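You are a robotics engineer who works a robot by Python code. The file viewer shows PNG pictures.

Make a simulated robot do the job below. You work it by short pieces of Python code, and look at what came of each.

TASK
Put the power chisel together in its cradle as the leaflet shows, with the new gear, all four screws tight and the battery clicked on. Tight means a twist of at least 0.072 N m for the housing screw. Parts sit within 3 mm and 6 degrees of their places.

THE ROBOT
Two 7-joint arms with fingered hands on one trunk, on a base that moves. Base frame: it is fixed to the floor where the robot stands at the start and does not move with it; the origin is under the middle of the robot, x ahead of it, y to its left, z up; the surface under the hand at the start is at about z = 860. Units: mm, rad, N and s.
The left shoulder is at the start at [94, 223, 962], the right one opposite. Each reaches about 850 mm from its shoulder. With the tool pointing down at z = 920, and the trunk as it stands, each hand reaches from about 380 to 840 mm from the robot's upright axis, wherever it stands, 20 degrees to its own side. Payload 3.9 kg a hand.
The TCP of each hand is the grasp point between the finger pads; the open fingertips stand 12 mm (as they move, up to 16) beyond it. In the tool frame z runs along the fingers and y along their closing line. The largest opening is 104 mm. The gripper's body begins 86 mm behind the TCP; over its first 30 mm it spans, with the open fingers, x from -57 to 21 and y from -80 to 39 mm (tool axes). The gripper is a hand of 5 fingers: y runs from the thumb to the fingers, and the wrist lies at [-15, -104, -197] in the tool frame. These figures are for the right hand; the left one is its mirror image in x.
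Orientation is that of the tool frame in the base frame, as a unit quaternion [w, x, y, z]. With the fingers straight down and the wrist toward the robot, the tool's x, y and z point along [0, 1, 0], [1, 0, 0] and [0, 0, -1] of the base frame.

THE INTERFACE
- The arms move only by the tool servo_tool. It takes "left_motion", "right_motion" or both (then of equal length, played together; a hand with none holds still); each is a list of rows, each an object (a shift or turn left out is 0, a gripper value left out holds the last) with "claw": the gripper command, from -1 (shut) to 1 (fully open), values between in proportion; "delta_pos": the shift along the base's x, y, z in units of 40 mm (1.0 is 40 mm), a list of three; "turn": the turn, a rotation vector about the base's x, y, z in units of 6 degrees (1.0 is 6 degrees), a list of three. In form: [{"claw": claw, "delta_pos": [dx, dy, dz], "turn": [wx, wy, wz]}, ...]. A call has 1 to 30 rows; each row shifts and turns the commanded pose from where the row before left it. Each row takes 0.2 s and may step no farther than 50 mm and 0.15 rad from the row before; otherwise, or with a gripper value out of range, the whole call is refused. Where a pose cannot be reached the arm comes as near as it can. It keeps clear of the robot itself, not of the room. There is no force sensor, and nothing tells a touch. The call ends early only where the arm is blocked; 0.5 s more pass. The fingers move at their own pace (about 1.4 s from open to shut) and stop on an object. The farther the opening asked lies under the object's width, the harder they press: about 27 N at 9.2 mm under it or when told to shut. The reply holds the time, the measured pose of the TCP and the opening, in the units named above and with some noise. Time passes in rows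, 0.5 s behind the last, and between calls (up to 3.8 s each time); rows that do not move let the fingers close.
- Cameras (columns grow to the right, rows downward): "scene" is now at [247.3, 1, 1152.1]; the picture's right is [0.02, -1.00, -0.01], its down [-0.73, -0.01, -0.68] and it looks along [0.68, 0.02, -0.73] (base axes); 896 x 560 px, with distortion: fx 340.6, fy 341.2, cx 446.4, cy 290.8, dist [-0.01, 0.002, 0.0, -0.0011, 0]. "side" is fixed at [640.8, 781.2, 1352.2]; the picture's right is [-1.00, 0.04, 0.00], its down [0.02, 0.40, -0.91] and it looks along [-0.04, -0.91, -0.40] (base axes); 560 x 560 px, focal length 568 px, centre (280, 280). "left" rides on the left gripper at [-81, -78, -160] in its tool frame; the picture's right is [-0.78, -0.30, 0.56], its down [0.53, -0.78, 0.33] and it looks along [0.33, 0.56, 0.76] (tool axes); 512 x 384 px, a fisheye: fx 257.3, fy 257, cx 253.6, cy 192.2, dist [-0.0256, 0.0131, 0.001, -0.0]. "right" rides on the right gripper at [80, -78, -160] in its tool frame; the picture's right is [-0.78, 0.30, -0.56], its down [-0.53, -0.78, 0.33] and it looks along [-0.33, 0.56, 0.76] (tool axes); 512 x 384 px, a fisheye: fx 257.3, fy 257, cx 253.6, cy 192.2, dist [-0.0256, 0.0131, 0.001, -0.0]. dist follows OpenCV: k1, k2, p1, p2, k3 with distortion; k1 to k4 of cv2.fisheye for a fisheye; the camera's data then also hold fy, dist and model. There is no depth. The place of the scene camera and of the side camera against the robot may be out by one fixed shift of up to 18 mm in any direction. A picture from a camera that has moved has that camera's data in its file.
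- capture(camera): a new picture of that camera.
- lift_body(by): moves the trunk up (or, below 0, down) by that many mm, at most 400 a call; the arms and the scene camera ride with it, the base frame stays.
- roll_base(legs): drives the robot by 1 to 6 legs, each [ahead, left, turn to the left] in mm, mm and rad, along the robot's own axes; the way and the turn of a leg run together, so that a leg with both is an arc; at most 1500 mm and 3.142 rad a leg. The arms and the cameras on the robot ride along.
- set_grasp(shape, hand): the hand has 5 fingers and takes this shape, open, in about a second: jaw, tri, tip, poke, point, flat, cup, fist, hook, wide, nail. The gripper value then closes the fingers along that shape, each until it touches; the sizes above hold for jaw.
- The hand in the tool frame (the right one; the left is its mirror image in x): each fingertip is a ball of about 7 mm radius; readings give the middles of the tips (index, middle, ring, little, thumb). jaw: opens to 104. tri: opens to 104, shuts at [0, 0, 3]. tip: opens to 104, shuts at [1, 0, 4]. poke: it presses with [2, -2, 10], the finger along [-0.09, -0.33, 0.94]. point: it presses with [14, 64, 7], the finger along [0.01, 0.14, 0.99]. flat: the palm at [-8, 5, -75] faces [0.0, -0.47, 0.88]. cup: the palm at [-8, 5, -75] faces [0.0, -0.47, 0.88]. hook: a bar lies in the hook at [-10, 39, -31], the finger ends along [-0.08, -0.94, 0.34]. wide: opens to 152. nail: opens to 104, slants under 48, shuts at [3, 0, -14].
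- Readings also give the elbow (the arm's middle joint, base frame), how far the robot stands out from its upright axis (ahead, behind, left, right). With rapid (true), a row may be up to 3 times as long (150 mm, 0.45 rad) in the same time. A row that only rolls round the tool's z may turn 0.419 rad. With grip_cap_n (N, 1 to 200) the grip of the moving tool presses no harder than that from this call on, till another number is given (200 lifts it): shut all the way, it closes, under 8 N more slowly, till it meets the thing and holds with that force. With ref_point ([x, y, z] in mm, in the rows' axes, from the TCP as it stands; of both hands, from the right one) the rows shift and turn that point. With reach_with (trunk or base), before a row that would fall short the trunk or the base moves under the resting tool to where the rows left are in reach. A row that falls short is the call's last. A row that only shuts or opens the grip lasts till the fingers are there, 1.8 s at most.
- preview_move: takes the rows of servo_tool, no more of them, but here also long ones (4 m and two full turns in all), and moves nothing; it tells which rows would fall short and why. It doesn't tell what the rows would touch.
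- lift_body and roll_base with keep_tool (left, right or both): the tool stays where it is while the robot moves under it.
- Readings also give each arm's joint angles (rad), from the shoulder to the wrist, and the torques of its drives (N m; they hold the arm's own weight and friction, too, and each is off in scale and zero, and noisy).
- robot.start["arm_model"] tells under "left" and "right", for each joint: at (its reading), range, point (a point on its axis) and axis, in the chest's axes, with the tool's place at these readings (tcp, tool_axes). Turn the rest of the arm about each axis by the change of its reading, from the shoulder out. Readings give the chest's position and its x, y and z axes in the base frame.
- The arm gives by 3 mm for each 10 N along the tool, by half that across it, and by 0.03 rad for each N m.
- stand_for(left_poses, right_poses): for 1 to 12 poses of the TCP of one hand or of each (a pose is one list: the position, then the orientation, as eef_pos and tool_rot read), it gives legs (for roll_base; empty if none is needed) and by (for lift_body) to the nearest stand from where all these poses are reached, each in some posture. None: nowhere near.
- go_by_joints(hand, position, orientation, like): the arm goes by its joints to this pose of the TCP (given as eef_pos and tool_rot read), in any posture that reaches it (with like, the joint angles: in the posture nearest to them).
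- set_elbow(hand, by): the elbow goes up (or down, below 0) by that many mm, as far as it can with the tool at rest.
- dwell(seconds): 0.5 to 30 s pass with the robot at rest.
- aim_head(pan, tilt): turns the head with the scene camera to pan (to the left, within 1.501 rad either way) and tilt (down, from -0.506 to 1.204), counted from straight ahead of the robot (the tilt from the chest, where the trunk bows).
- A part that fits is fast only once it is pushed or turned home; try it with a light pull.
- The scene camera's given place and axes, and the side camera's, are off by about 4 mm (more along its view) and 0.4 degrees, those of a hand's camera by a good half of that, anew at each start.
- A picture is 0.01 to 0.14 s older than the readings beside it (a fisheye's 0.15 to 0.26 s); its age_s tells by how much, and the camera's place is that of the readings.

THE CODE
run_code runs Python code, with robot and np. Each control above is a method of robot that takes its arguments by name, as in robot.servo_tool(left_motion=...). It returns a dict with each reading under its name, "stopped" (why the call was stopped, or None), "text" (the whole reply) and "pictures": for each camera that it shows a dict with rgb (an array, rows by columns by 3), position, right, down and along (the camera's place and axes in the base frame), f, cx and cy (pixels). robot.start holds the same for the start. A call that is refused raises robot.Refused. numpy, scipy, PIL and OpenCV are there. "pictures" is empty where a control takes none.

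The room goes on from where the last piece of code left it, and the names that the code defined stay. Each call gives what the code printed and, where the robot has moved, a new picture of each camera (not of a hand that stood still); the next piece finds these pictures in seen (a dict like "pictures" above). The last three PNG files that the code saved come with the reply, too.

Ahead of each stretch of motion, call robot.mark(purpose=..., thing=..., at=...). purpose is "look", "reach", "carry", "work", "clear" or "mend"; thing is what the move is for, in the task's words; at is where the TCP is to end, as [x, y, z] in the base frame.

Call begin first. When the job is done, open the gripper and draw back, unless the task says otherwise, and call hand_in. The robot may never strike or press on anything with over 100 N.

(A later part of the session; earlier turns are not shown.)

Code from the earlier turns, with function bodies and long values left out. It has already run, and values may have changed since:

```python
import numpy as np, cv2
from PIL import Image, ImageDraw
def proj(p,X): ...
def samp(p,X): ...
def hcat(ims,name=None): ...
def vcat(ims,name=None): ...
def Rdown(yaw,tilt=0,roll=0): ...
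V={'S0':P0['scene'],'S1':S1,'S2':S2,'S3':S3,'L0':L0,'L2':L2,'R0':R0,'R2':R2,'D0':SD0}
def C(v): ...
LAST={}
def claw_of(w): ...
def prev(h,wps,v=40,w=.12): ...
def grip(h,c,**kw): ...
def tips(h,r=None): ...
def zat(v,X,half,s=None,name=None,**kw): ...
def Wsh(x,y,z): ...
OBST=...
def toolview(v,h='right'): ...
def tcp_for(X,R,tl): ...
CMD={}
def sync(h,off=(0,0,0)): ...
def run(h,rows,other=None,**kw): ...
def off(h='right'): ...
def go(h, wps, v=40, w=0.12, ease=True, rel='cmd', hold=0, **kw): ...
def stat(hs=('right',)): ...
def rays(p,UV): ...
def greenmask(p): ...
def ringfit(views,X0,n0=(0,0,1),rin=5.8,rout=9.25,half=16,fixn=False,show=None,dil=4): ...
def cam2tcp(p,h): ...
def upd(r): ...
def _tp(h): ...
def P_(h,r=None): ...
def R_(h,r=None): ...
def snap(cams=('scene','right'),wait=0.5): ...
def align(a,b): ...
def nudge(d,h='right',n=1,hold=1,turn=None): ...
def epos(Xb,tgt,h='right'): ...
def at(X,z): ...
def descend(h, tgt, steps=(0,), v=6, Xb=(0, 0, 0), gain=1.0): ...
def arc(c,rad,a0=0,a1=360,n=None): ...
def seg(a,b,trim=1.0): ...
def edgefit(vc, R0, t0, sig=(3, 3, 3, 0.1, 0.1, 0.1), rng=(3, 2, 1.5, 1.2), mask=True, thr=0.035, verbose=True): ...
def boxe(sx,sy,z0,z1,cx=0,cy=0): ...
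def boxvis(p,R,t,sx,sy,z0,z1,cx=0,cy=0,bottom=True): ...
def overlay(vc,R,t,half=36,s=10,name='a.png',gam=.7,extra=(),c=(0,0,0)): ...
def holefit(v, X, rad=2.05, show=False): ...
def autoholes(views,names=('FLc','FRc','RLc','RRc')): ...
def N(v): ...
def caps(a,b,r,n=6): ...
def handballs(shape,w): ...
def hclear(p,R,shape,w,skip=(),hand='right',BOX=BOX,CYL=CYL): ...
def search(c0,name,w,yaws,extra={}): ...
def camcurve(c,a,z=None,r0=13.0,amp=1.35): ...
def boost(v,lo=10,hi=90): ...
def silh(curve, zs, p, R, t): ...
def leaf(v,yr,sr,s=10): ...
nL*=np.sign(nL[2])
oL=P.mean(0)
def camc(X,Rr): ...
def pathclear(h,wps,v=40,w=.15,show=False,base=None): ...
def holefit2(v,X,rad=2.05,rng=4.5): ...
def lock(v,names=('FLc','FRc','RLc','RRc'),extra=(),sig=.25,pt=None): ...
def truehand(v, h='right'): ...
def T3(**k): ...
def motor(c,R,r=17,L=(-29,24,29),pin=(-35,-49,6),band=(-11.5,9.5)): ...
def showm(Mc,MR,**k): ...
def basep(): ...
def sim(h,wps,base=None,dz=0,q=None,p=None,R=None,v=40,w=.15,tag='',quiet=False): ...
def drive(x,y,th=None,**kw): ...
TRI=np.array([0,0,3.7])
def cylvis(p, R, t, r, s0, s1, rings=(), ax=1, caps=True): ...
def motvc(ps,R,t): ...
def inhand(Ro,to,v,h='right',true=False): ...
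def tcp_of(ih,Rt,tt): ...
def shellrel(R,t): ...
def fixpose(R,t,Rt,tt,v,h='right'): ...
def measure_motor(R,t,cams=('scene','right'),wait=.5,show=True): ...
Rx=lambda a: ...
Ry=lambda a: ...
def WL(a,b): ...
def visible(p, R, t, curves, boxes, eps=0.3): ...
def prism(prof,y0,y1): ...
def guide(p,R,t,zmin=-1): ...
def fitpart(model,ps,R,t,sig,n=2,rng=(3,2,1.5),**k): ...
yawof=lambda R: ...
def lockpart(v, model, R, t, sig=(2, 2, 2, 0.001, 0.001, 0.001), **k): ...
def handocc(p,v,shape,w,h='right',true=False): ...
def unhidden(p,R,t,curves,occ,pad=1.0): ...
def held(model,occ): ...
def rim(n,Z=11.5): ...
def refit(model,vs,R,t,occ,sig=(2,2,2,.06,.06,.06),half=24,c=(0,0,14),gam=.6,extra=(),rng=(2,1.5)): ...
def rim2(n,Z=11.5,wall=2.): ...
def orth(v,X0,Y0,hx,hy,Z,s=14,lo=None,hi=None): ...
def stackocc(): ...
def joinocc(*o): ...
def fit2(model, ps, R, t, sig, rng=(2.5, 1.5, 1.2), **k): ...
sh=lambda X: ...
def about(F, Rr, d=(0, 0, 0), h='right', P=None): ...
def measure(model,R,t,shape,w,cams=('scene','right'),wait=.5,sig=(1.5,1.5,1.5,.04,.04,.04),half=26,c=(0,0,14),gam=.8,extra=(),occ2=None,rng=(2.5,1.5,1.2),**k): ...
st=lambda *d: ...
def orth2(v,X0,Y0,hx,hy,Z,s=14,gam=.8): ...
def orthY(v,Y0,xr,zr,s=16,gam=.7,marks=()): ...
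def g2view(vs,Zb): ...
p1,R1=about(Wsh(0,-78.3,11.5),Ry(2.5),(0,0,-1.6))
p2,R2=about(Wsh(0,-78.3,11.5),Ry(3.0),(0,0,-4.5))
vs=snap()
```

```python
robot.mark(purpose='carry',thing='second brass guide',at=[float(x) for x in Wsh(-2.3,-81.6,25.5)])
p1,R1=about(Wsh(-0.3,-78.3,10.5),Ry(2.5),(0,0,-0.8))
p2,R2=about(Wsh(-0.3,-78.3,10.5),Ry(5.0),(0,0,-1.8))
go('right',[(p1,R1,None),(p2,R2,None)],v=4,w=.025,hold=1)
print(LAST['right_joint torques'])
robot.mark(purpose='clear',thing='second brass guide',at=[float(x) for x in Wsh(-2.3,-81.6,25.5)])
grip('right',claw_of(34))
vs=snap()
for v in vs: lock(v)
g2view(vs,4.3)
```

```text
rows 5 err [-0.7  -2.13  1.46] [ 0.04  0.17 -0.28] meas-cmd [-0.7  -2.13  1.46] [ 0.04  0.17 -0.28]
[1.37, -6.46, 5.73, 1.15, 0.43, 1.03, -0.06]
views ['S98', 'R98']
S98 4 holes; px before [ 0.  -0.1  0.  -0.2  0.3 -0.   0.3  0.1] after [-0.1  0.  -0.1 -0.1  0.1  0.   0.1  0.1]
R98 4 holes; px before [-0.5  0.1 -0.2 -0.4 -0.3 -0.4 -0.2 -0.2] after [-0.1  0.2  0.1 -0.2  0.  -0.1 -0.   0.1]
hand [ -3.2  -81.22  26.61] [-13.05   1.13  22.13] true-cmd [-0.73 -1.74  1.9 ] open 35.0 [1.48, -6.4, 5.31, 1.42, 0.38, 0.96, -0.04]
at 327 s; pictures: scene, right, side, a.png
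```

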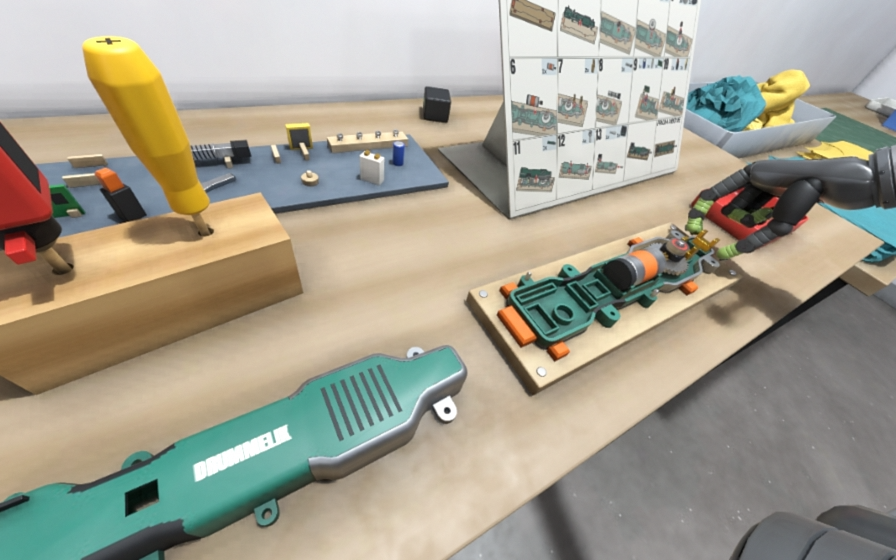

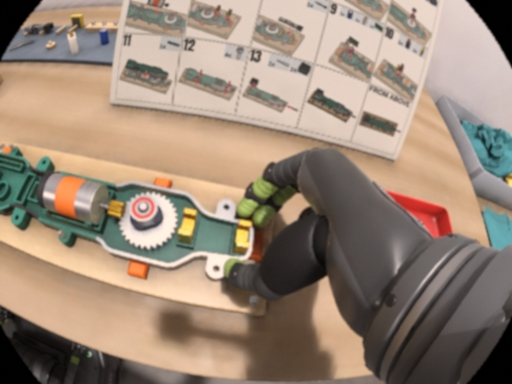

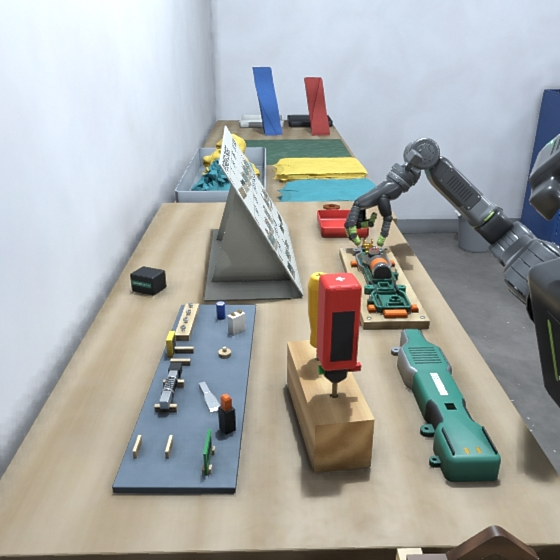

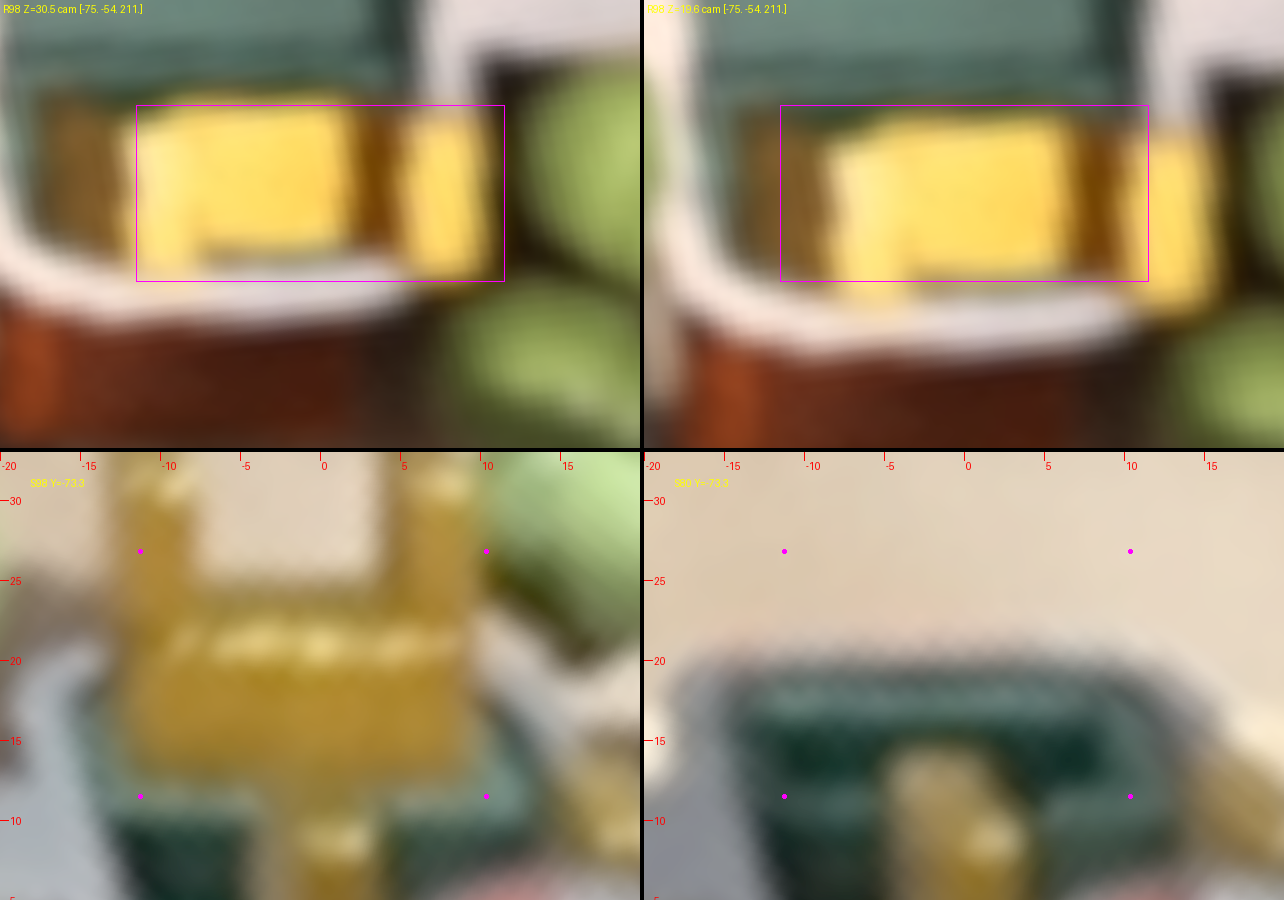

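```python
vs=snap(('scene','side'),wait=0)
H0=np.array([783,117,886.])
L=[]
for k in V:
    try:
        p=C(k); uv=proj(p,H0); h,w=p['rgb'].shape[:2]; d=np.linalg.norm(p['position']-H0)
        if 10<uv[0]<w-10 and 10<uv[1]<h-10 and np.dot(H0-p['position'],p['along'])>0: L.append((round(d),k,p['position'].round(),uv.round()))
    except Exception as e: pass
L.sort(key=lambda x:x[0])
for l in L[:30]: print(l)
ims=[zat(l[1],H0,65,name=None).resize((440,440)) for l in L[:6]]
vcat([hcat(ims[:3]),hcat(ims[3:])],'a.png')
```

```text
views ['S99', 'D99']
(248, 'R62', array([ 705.,  259., 1073.]), array([352., 271.]))
(249, 'R42', array([ 642.,   14., 1064.]), array([226., 129.]))
(270, 'R61', array([ 719.,  253., 1111.]), array([337., 280.]))
(270, 'R63', array([ 708.,  260., 1102.]), array([335., 280.]))
(273, 'R53', array([ 611.,  -37., 1031.]), array([293., 161.]))
(274, 'R52', array([ 609.,  -39., 1030.]), array([295., 160.]))
(276, 'R60', array([ 718.,  252., 1118.]), array([332., 279.]))
(281, 'R43', array([ 627.,  -35., 1064.]), array([180.,  65.]))
(285, 'R36', array([ 588.,   12., 1066.]), array([266., 128.]))
(291, 'R37', array([ 589.,   16., 1078.]), array([260., 137.]))
(319, 'R46', array([ 579.,  -83., 1028.]), array([290.,  93.]))
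(326, 'R45', array([ 608.,  -55., 1101.]), array([219.,  98.]))
(327, 'R44', array([ 606.,  -56., 1100.]), array([219.,  97.]))
(332, 'R73', array([ 518.,   85., 1084.]), array([129.,  70.]))
(334, 'R47', array([ 579.,  -84., 1057.]), array([272., 105.]))
(334, 'R72', array([ 515.,   87., 1084.]), array([130.,  69.]))
(424, 'R30', array([ 438.,  -91., 1018.]), array([330.,  58.]))
(425, 'R31', array([ 438.,  -91., 1019.]), array([329.,  59.]))
(428, 'R27', array([ 441.,  -92., 1038.]), array([319.,  65.]))
(431, 'R32', array([ 439.,  -90., 1041.]), array([320.,  67.]))
(434, 'R26', array([ 440.,  -90., 1052.]), array([314.,  71.]))
(435, 'R29', array([ 442.,  -93., 1056.]), array([311.,  71.]))
(436, 'R28', array([ 442.,  -93., 1058.]), array([309.,  72.]))
(535, 'S81', array([ 307.,   97., 1129.]), array([203., 143.]))
(536, 'S60', array([ 306.,   98., 1130.]), array([204., 144.]))
(536, 'S61', array([ 306.,   98., 1130.]), array([204., 144.]))
(537, 'S82', array([ 306.,   97., 1131.]), array([204., 146.]))
(538, 'S83', array([ 304.,   95., 1129.]), array([201., 143.]))
(538, 'S84', array([ 304.,   95., 1130.]), array([201., 144.]))
(538, 'S86', array([ 304.,   95., 1130.]), array([202., 144.]))
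at 327 s; pictures: a.png
```

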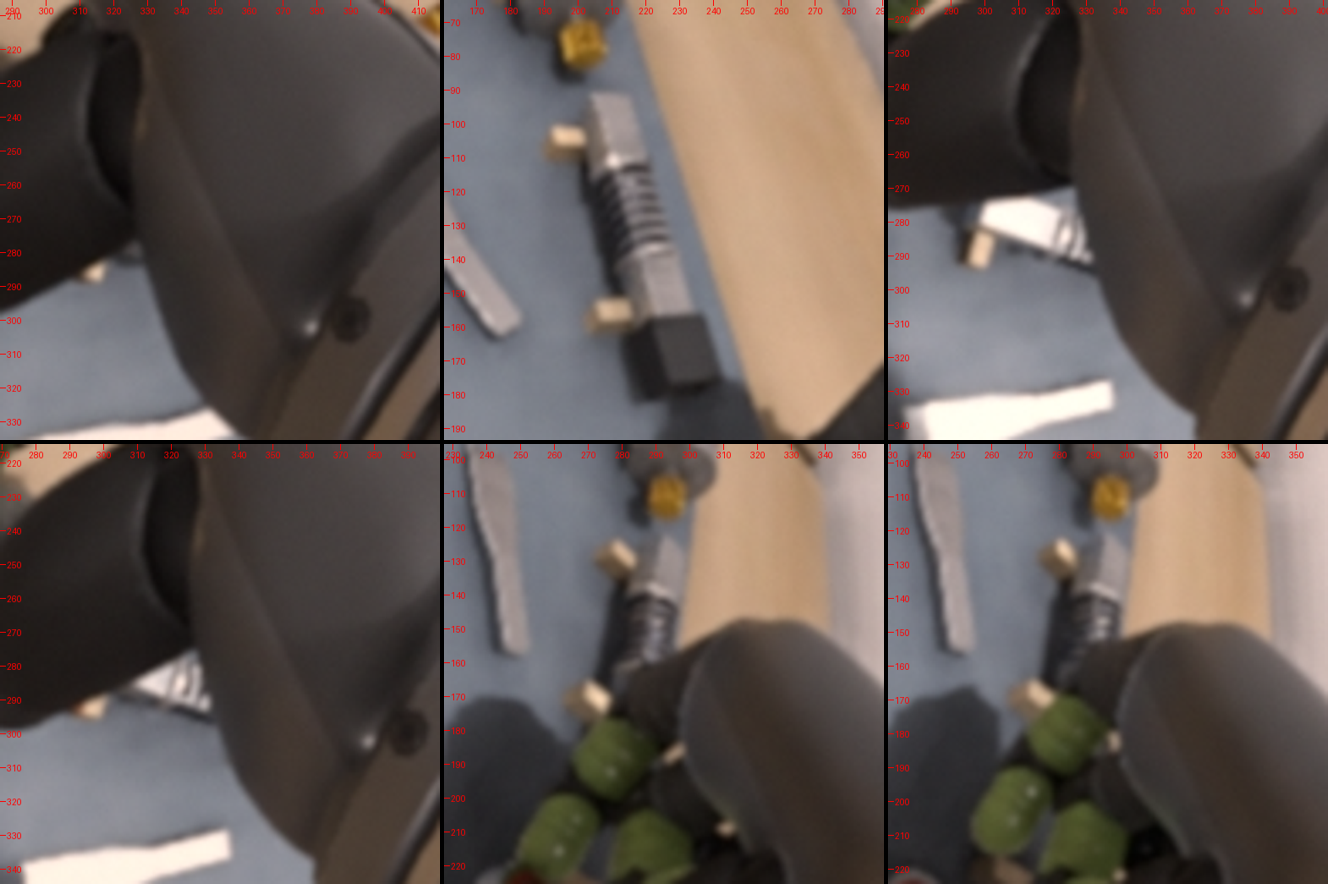

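```python
ims=[zat(k,H0,62,name=None).resize((440,440)) for k in ['R43','R36','R73','S81','D99','R45']]
vcat([hcat(ims[:3]),hcat(ims[3:])],'a.png')
import inspect
for k in ['S0','S2','S14','S99']:
    if k in V: print(k,C(k)['position'].round(),C(k)['along'].round(2))
```

```text
S0 [ 252.    4. 1142.] [ 0.69  0.02 -0.73]
S2 [ 255. -438. 1143.] [ 0.7   0.   -0.72]
S14 [ 291. -238. 1116.] [ 0.41  0.   -0.91]
S99 [ 303.   95. 1132.] [ 0.5  -0.43 -0.75]
at 327 s; pictures: a.png
```

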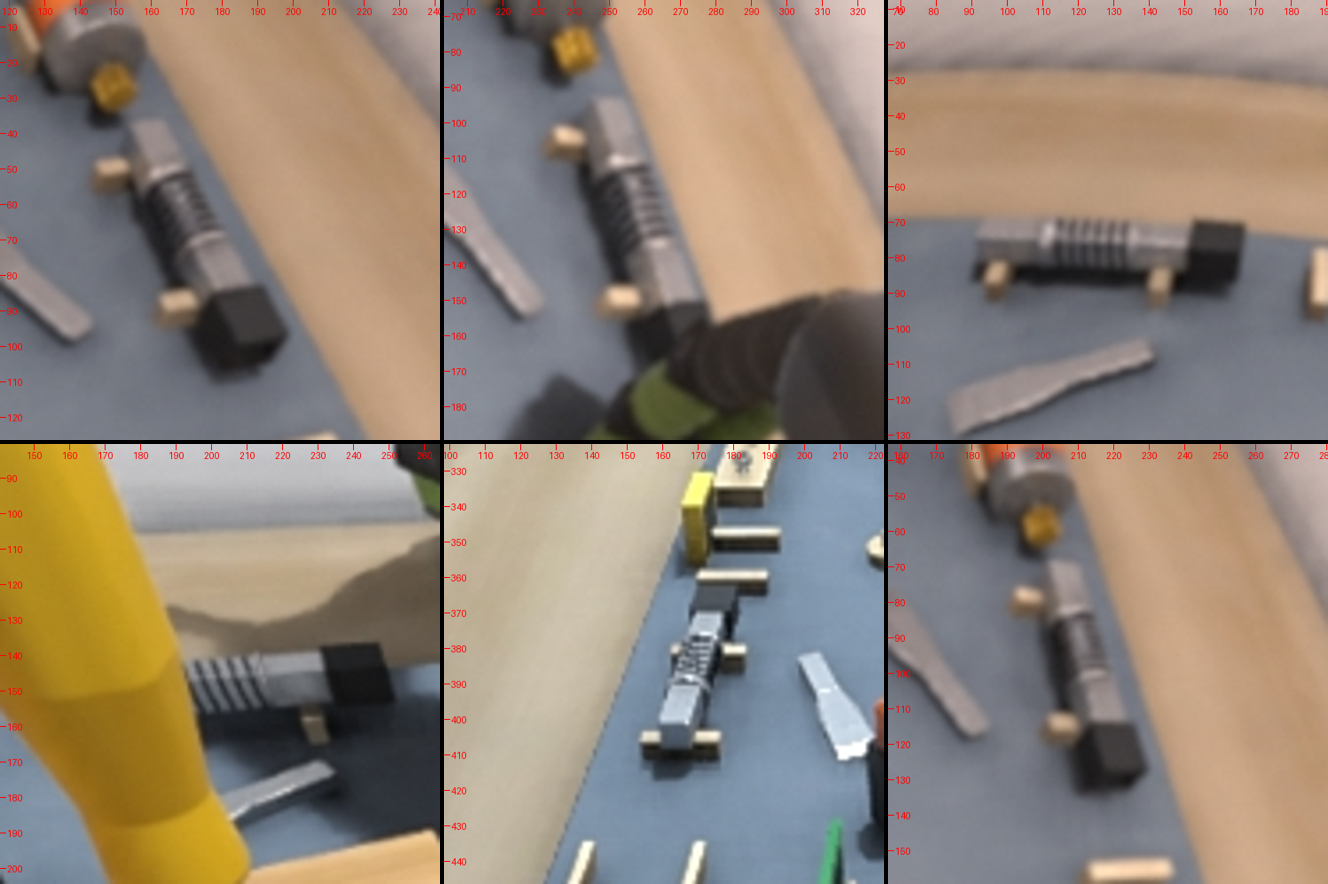

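```python
ims=[zat(k,H0,56,name=None,gam=.7).resize((660,660)) for k in ['R42','R73']]
ims2=[zat(k,H0,56,name=None,gam=.7).resize((660,660)) for k in ['R43','D99']]
vcat([hcat(ims),hcat(ims2)],'a.png')
print(oL,nL)
leaf('S2',(-200,-625),(310,0),s=3).save('b.png')
```

```text
[ 638.01 -413.81  995.12] [-0.87 -0.02  0.5 ]
at 327 s; pictures: a.png, b.png
```

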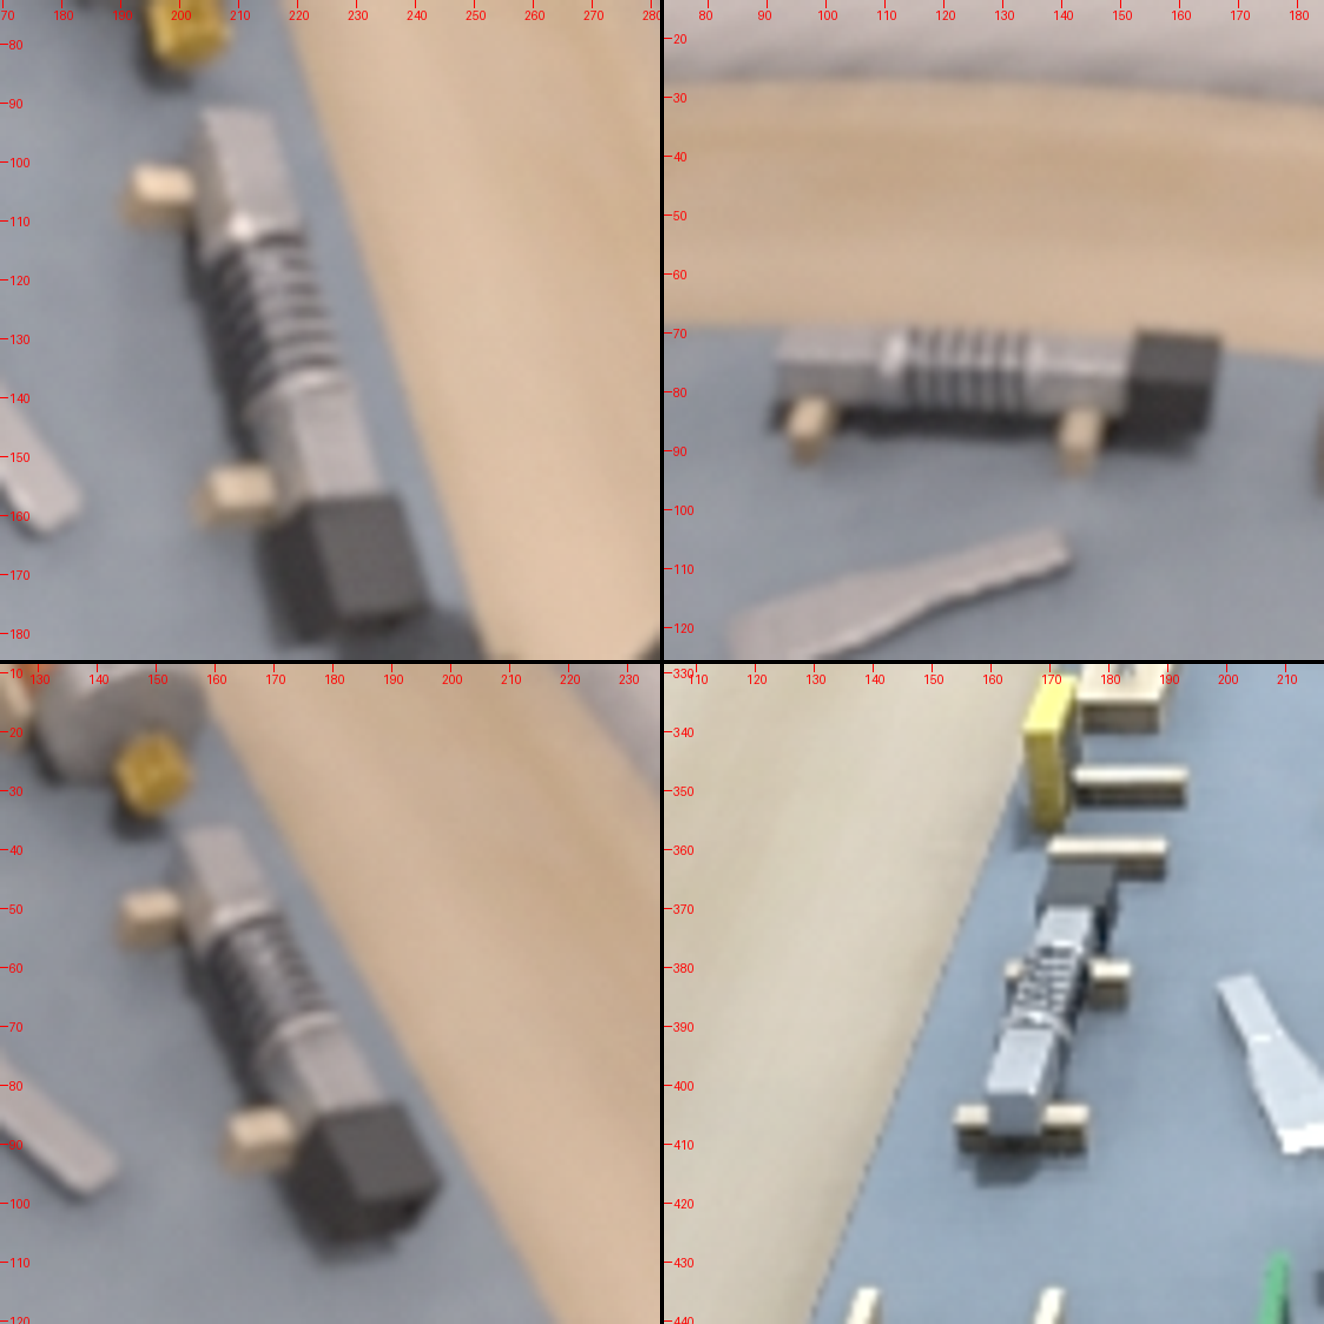

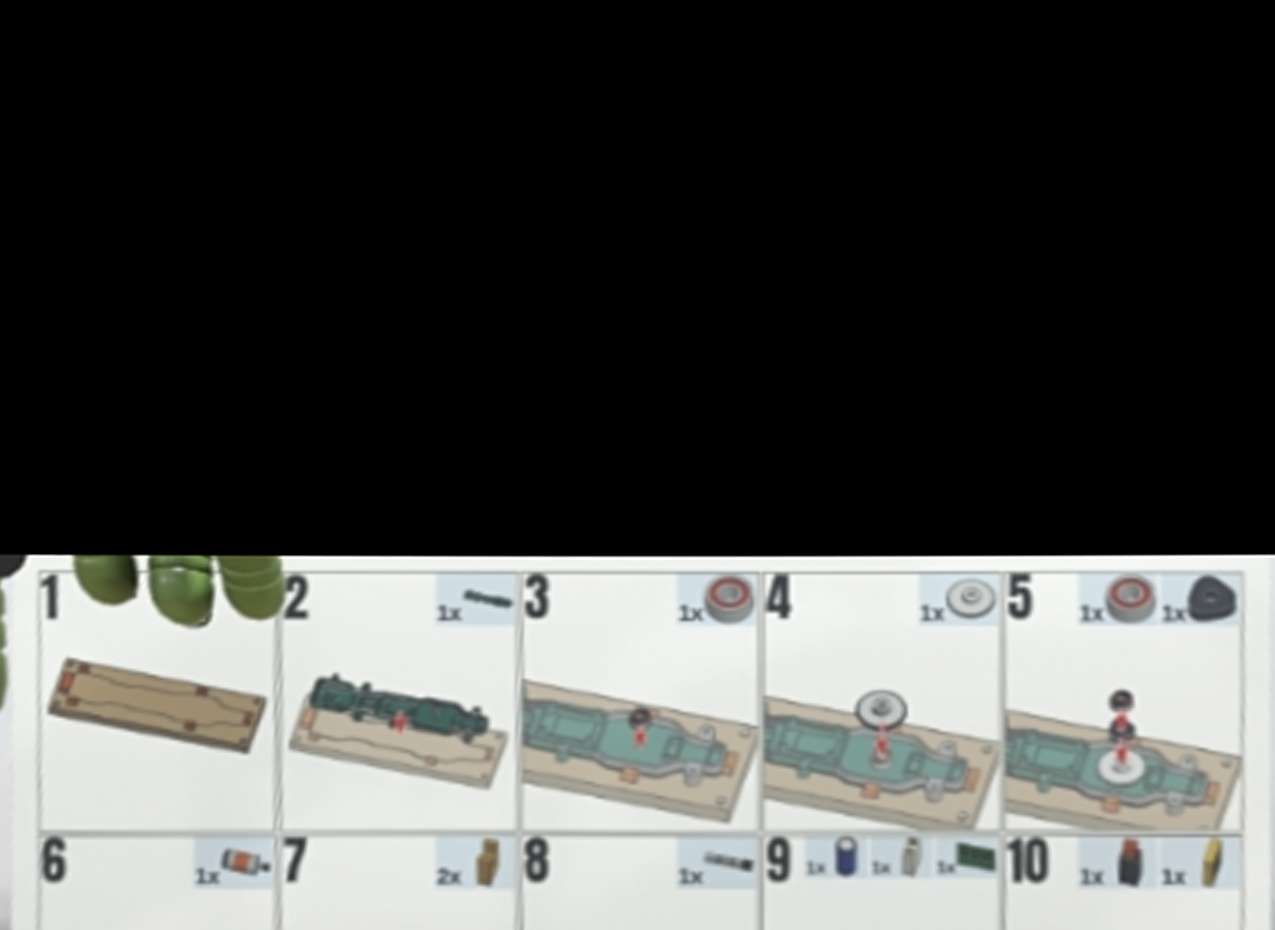

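```python
def px(k,x,y,half=56,size=660):
    # from a click in a resized zat tile back to picture pixels
    p=C(k); uv=proj(p,H0); return None
print('tail near top',T3(R42=(204.3,91.2),R73=(91.8,74.3),R43=(154.3,36.5),D99=(167.8,401.3)))
print('tail far top',T3(R42=(215,90.8),R73=(93,68.5),R43=(163.8,35.8),D99=(159.3,401)))
print('head rear near top',T3(R42=(222,157),R73=(152,76.8),R43=(179.5,83.8),D99=(179.3,370)))
print('head rear far top',T3(R42=(237,156),R73=(153,69.3),R43=(191.5,83),D99=(168,369.5)))
print('head front near top',T3(R42=(227.5,176.3),R73=(166.3,77.8),R43=(185.5,97.5),D99=(181.3,362.8)))
print('head front far top',T3(R42=(242.5,175),R73=(167.3,70.3),R43=(198.5,96.3),D99=(170.5,362.5)))
a=leaf('S2',(-290,-460),(25,-55),s=8); b=leaf('S2',(-450,-620),(25,-55),s=8)
vcat([a,b],'b.png')
```

```text
tail near top (array([768.9, 161. , 890.4]), [[-1.0, -0.6], [-0.0, 0.3], [-0.0, 0.5], [-0.9, -0.6]])
tail far top (array([780.4, 161.2, 891.1]), [[-1.6, -0.3], [0.7, -0.0], [-0.4, -0.2], [-1.2, -0.4]])
head rear near top (array([763.1,  86.8, 891.8]), [[-0.8, -0.5], [-0.3, 0.4], [-0.9, 1.0], [-1.2, -1.0]])
head rear far top (array([778.6,  86.1, 891.6]), [[-1.3, -0.3], [0.2, 0.4], [0.4, -0.1], [-0.6, -0.5]])
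head front near top (array([761.6,  69.3, 892.4]), [[-1.1, -1.4], [0.1, 0.6], [0.2, 0.9], [-0.7, -0.7]])
head front far top (array([777.1,  68.2, 892.1]), [[-1.3, -1.1], [0.4, 0.6], [0.8, 0.1], [-0.4, -0.4]])
at 327 s; pictures: b.png
```

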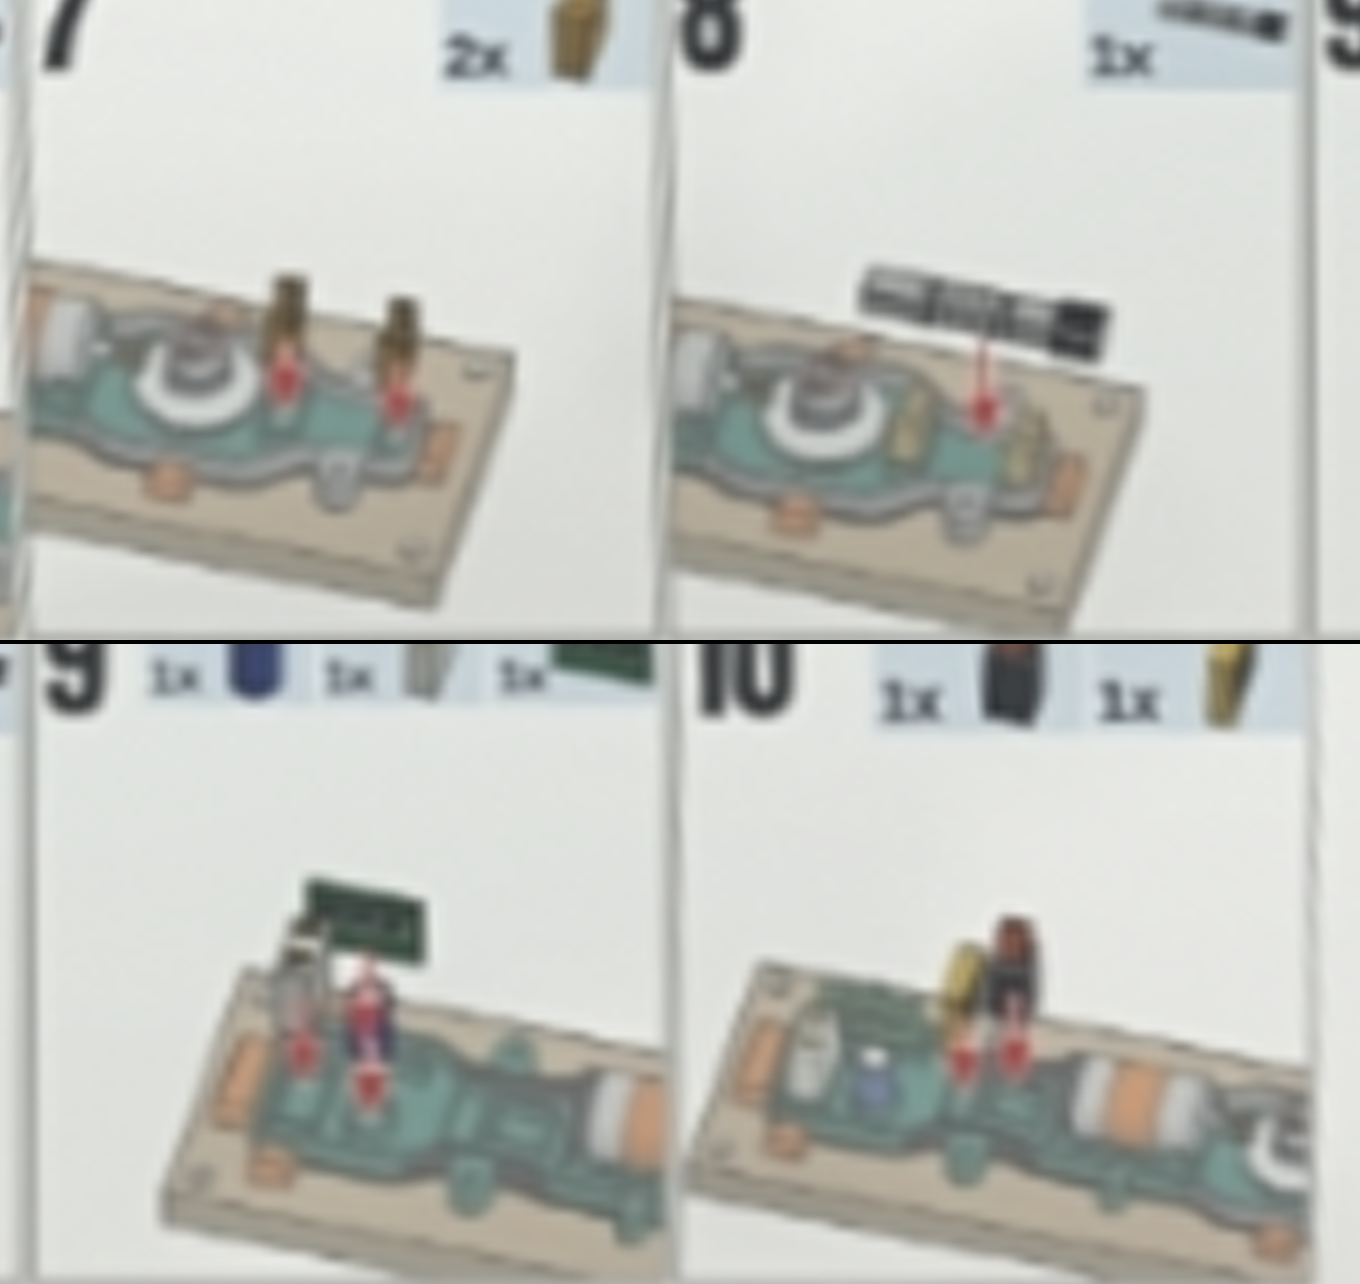

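```python
Ht=np.array([774.6,161.1,890.8]); Hh=np.array([769.4,68.7,890.8]); hy=(Ht-Hh)/np.linalg.norm(Ht-Hh); hx=np.cross(hy,[0,0,1]); 
def hview(v,z,s=11):
    a=np.arange(-12,104,1/s); b=np.arange(13,-13,-1/s); A,B=np.meshgrid(a,b)
    W=Ht-A[...,None]*hy+B[...,None]*hx; W[...,2]=z
    im=samp(C(v),W).astype(float); im=Image.fromarray((255*(im/255)**.8).astype(np.uint8)); d=ImageDraw.Draw(im)
    for x in range(-10,104,5): d.line([((x+12)*s,0),((x+12)*s,10)],fill=(255,0,0)); d.text(((x+12)*s+2,8),str(x),fill=(255,0,0))
    for y in range(-10,11,5): d.line([(0,(13-y)*s),(10,(13-y)*s)],fill=(255,0,0)); d.text((12,(13-y)*s-5),str(y),fill=(255,0,0))
    d.text((40,30),v,fill=(255,255,0)); return im
vcat([hview(v,890.8) for v in ['R42','R73','R43','R36']],'a.png')
ims=[orth2(v,0,-8,22,22,28,s=10) for v in ['R98','R94','R80']]
a=hcat(ims)
b=hcat([leaf('S2',(-385,-445),(0,-45),s=11),leaf('R98',(-385,-445),(0,-45),s=11)])
c=hcat([leaf('S14',(-535,-615),(-85,-125),s=8),leaf('S2',(-450,-535),(-85,-125),s=8)])
vcat([a,b,c],'b.png')
```

```text
at 327 s; pictures: a.png, b.png
```

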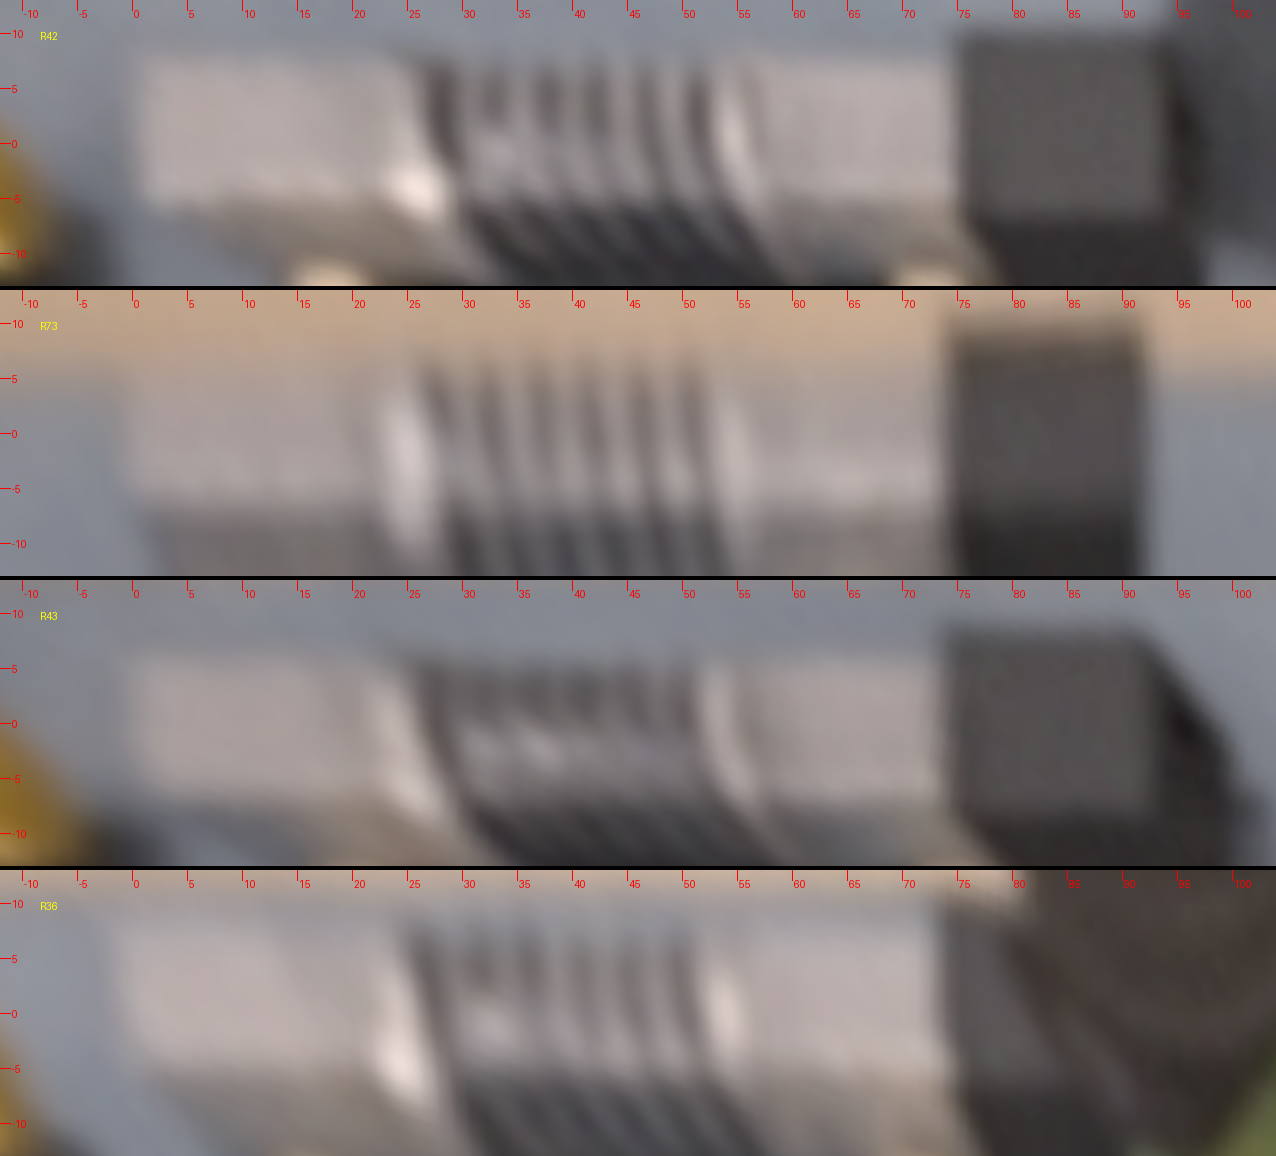

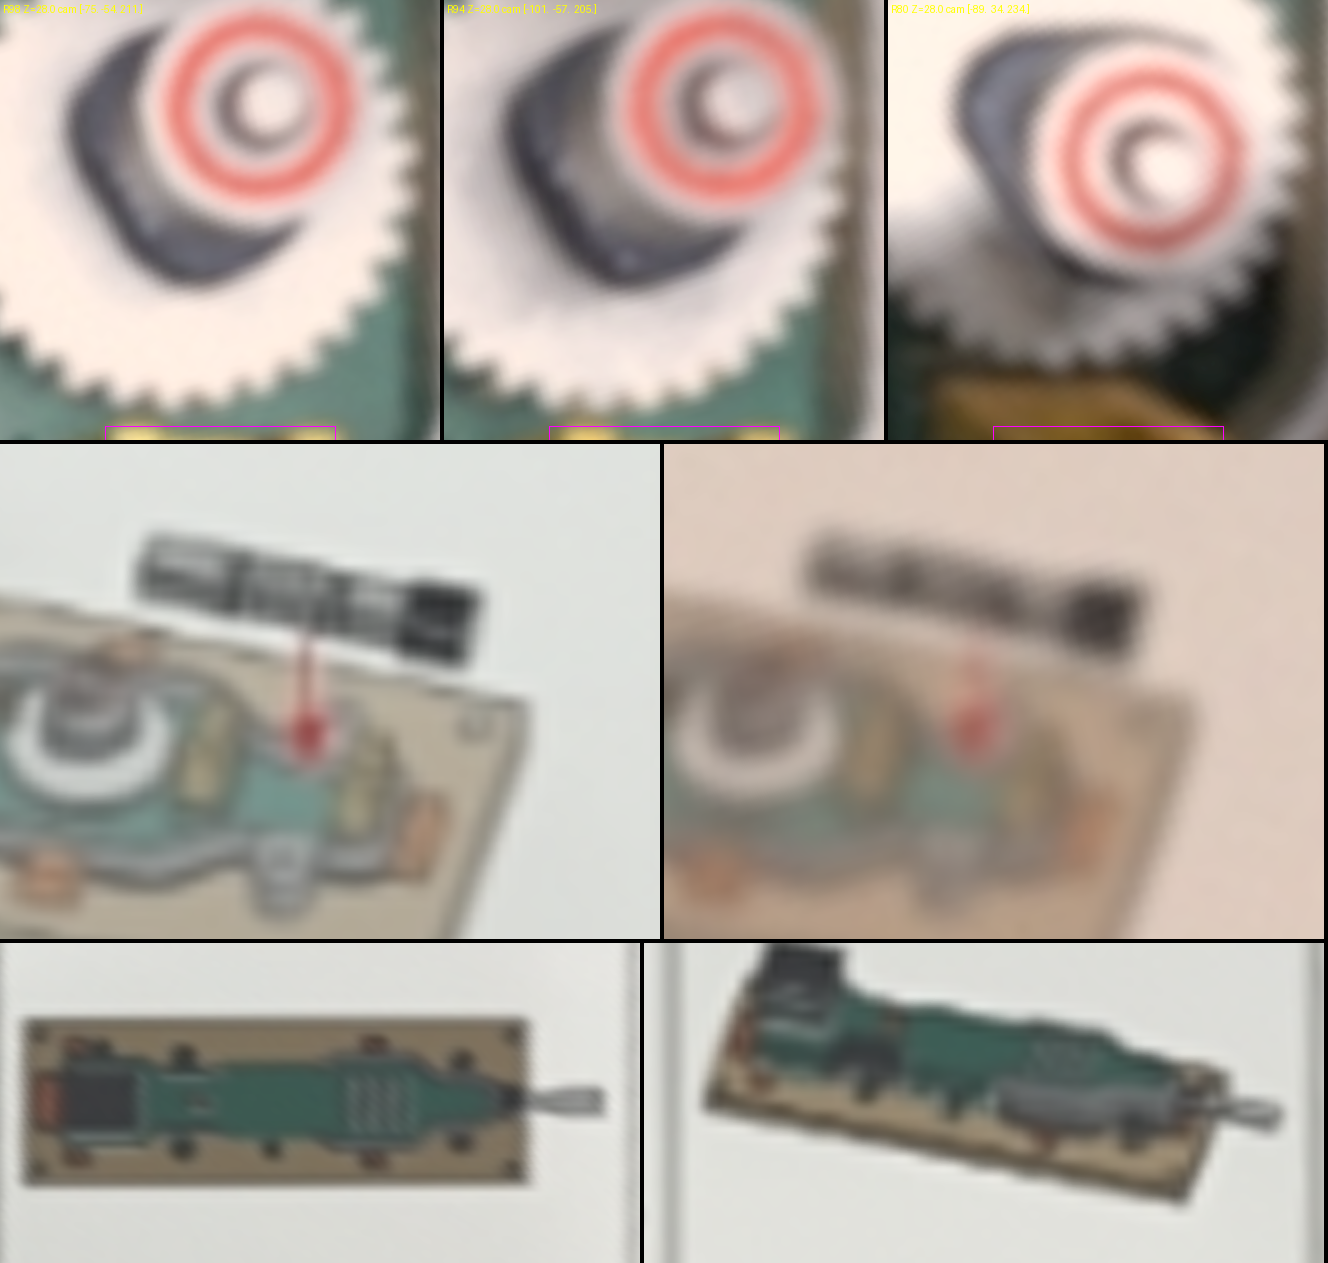

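```python
print(TRI, OBST if len(str(OBST))<1500 else type(OBST))
Hg=Ht-39.75*hy; Hg[2]=884.0; print(Hg)
p0,R0=CMD['right']
for roll_,tl in [(0,0),(5,0),(10,0),(0,8)]:
    Rg=Rdown(-3.3,tl,roll_); pg=tcp_for(Hg,Rg,TRI)
    w=[(p0+[0,0,45],R0,None),(np.array([470,-270,1000.]),Rdown(-6,0,14),None),(np.array([680,-40,985.]),Rdown(-3.3,tl,roll_+3),None),(pg+[0,-8,65],Rg,None),(pg+[0,0,40],Rg,None),(pg,Rg,None)]
    sim('right',w,tag='roll %d tilt %d'%(roll_,tl))
```

```text
[0.  0.  3.7] {'leafL': ([565, -205, 860], [708, -204, 1122], 0), 'leafB': ([745, -285, 860], [690, -285, 1080], 0), 'leafT': ([708, -204, 1122], [718, -616, 1125], 0), 'ydrv': ([565, 127, 930], [566, 129.6, 1043], 16), 'rdrv': ([553, 207, 965], [553.7, 208.7, 1075], 28), 'block': ([558, 120, 895], [552, 215, 895], 48)}
[772.37 121.41 884.  ]
roll 0 tilt 0 rows 19 ikerr 0.000 margin (0.27, 6, 0) {'leafL': (36, 'tips', 7), 'ydrv': (31, 'fore', 18)} q [ 2.17  0.19 -1.65  1.13  1.29 -1.33  1.03] elbow [ 473. -118. 1048.]
roll 5 tilt 0 rows 19 ikerr 0.000 margin (0.27, 6, 0) {'leafL': (35, 'little', 9), 'ydrv': (41, 'fore', 18)} q [ 2.16  0.24 -1.64  1.17  1.32 -1.27  1.07] elbow [ 472. -134. 1045.]
roll 10 tilt 0 rows 19 ikerr 0.000 margin (0.27, 6, 0) {'leafL': (32, 'little', 9), 'ydrv': (50, 'fore', 18)} q [ 2.16  0.29 -1.63  1.21  1.34 -1.2   1.11] elbow [ 469. -150. 1042.]
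roll 0 tilt 8 rows 19 ikerr 0.000 margin (0.27, 6, 0) {'leafL': (33, 'little', 9), 'ydrv': (46, 'fore', 18)} q [ 2.17  0.11 -1.63  0.91  1.43 -1.39  0.87] elbow [ 476.  -92. 1047.]
at 327 s; pictures: none, as the robot has not moved
```

```python
Rg=Rdown(-3.3,0,0); pg=tcp_for(Hg,Rg,TRI)
w=[(p0+[0,0,45],R0,None),(np.array([470,-265,995.]),Rdown(-6,0,14),None),(np.array([680,-30,980.]),Rdown(-3.3,0,3),None),(pg+[-4,-12,58],Rg,None),(pg+[0,0,30],Rg,claw_of(36))]
prev('right',w,v=36)
robot.mark(purpose='reach',thing='hammer',at=[float(x) for x in pg])
go('right',w,v=36,w=.12)
vs=snap(('scene','right','side'))
stat()
hcat([zat(v,Hg,60,gam=.8).resize((440,440)) for v in vs],'a.png')
```

```text
every row is in reach
right fingertips at the last pose, as now bent (base frame): [[798.0, 131.0, 913.0], [798.0, 114.0, 913.0], [765.0, 98.0, 973.0], [763.0, 87.0, 979.0], [748.0, 124.0, 914.0]]
rows 22 err [-0.57 -2.67  1.82] [0.04 0.1  0.02] meas-cmd [-0.57 -2.67  1.82] [0.04 0.1  0.02]
views ['S100', 'R100', 'D100']
right t 333.4 [771.78 118.95 919.61] ypr [-3.26  0.12  0.02] open 35.8 q [ 2.22  0.19 -1.62  1.1   1.32 -1.37  1.  ] m-c [-0.59 -2.47  1.91]
at 333 s; pictures: scene, right, side, a.png
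```

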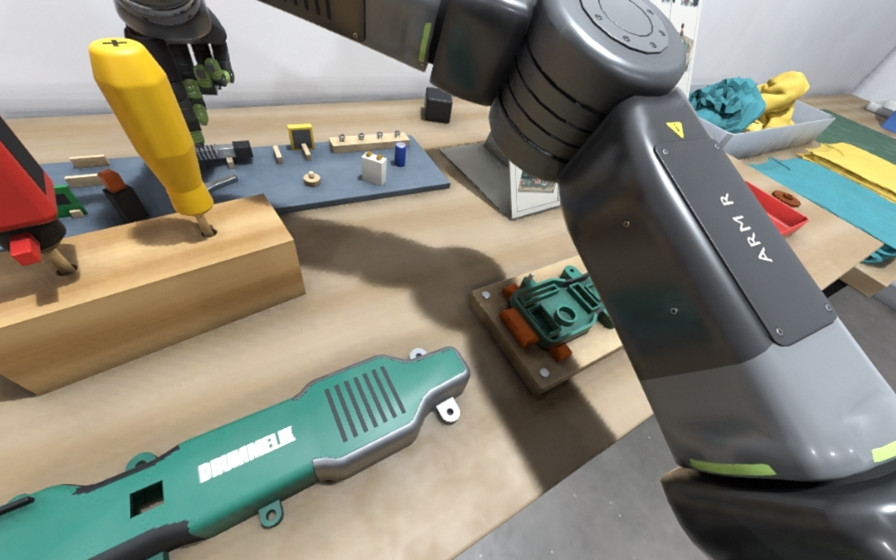

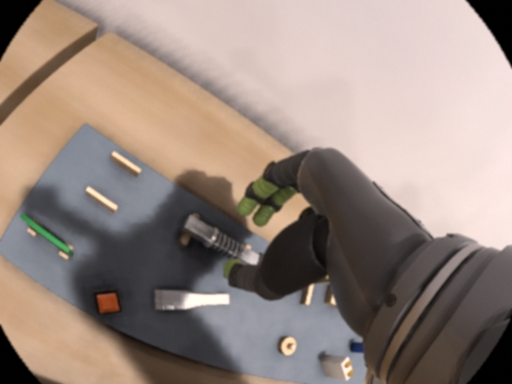

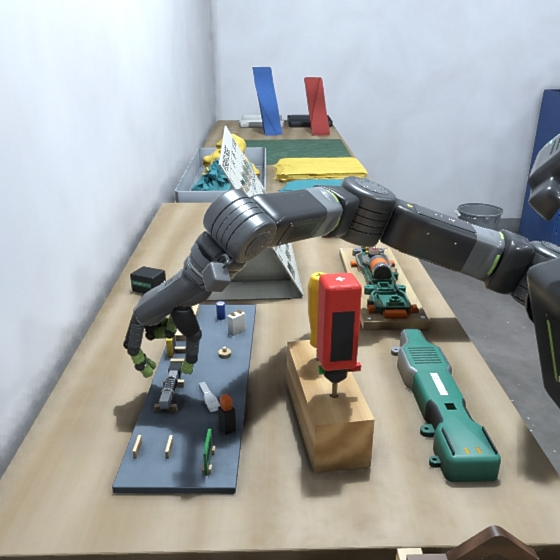

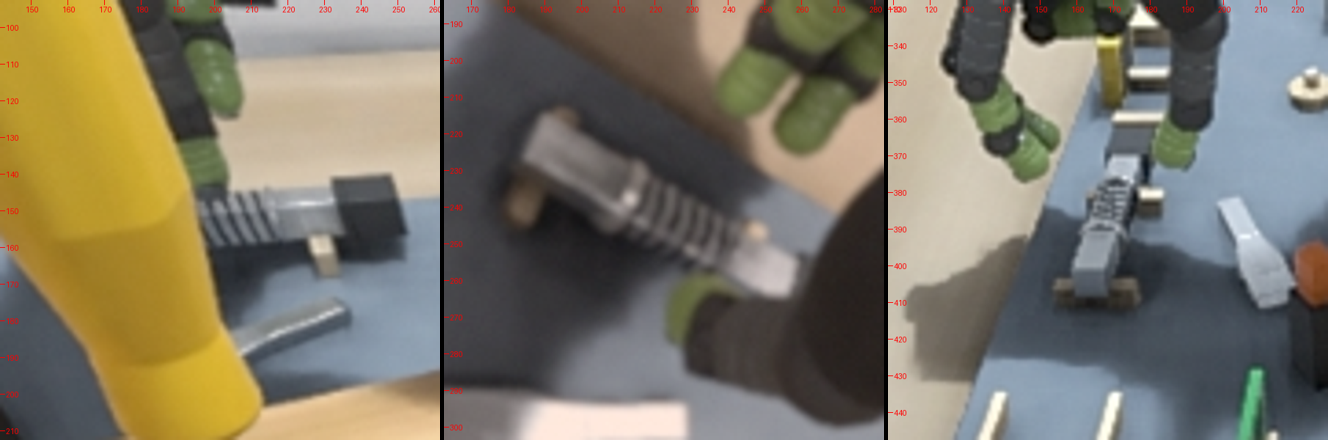

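```python
vs2=snap(('right',),wait=0)
vcat([hview(v,890.8) for v in ['R100',vs2[0]]]+[hview('R100',884.3)],'a.png')
for v in ['R100',vs2[0]]: print(C(v)['position'],V[v]['right_P'])
T=tips('right'); print([( round(float(np.dot(Ht-x,hy)),1),round(float(np.dot(x-Ht,hx)),1),round(x[2],1)) for x in T]); print(LAST['right_fingertips'])
```

```text
views ['R101']
[ 696.82  203.25 1084.47] [771.78 118.95 919.61]
[ 696.82  203.25 1084.47] [771.78 118.95 919.61]
[(34.2, 24.9, np.float64(915.5)), (50.2, 25.0, np.float64(916.4)), (67.1, -7.7, np.float64(974.8)), (78.0, -8.0, np.float64(981.7)), (42.1, -26.2, np.float64(916.4))]
[[8.1, 25.4, 4.1], [-7.9, 25.5, 3.2], [-24.8, -7.3, -55.2], [-35.7, -7.7, -62.1], [0.1, -25.7, 3.3]]
at 333 s; pictures: a.png
```

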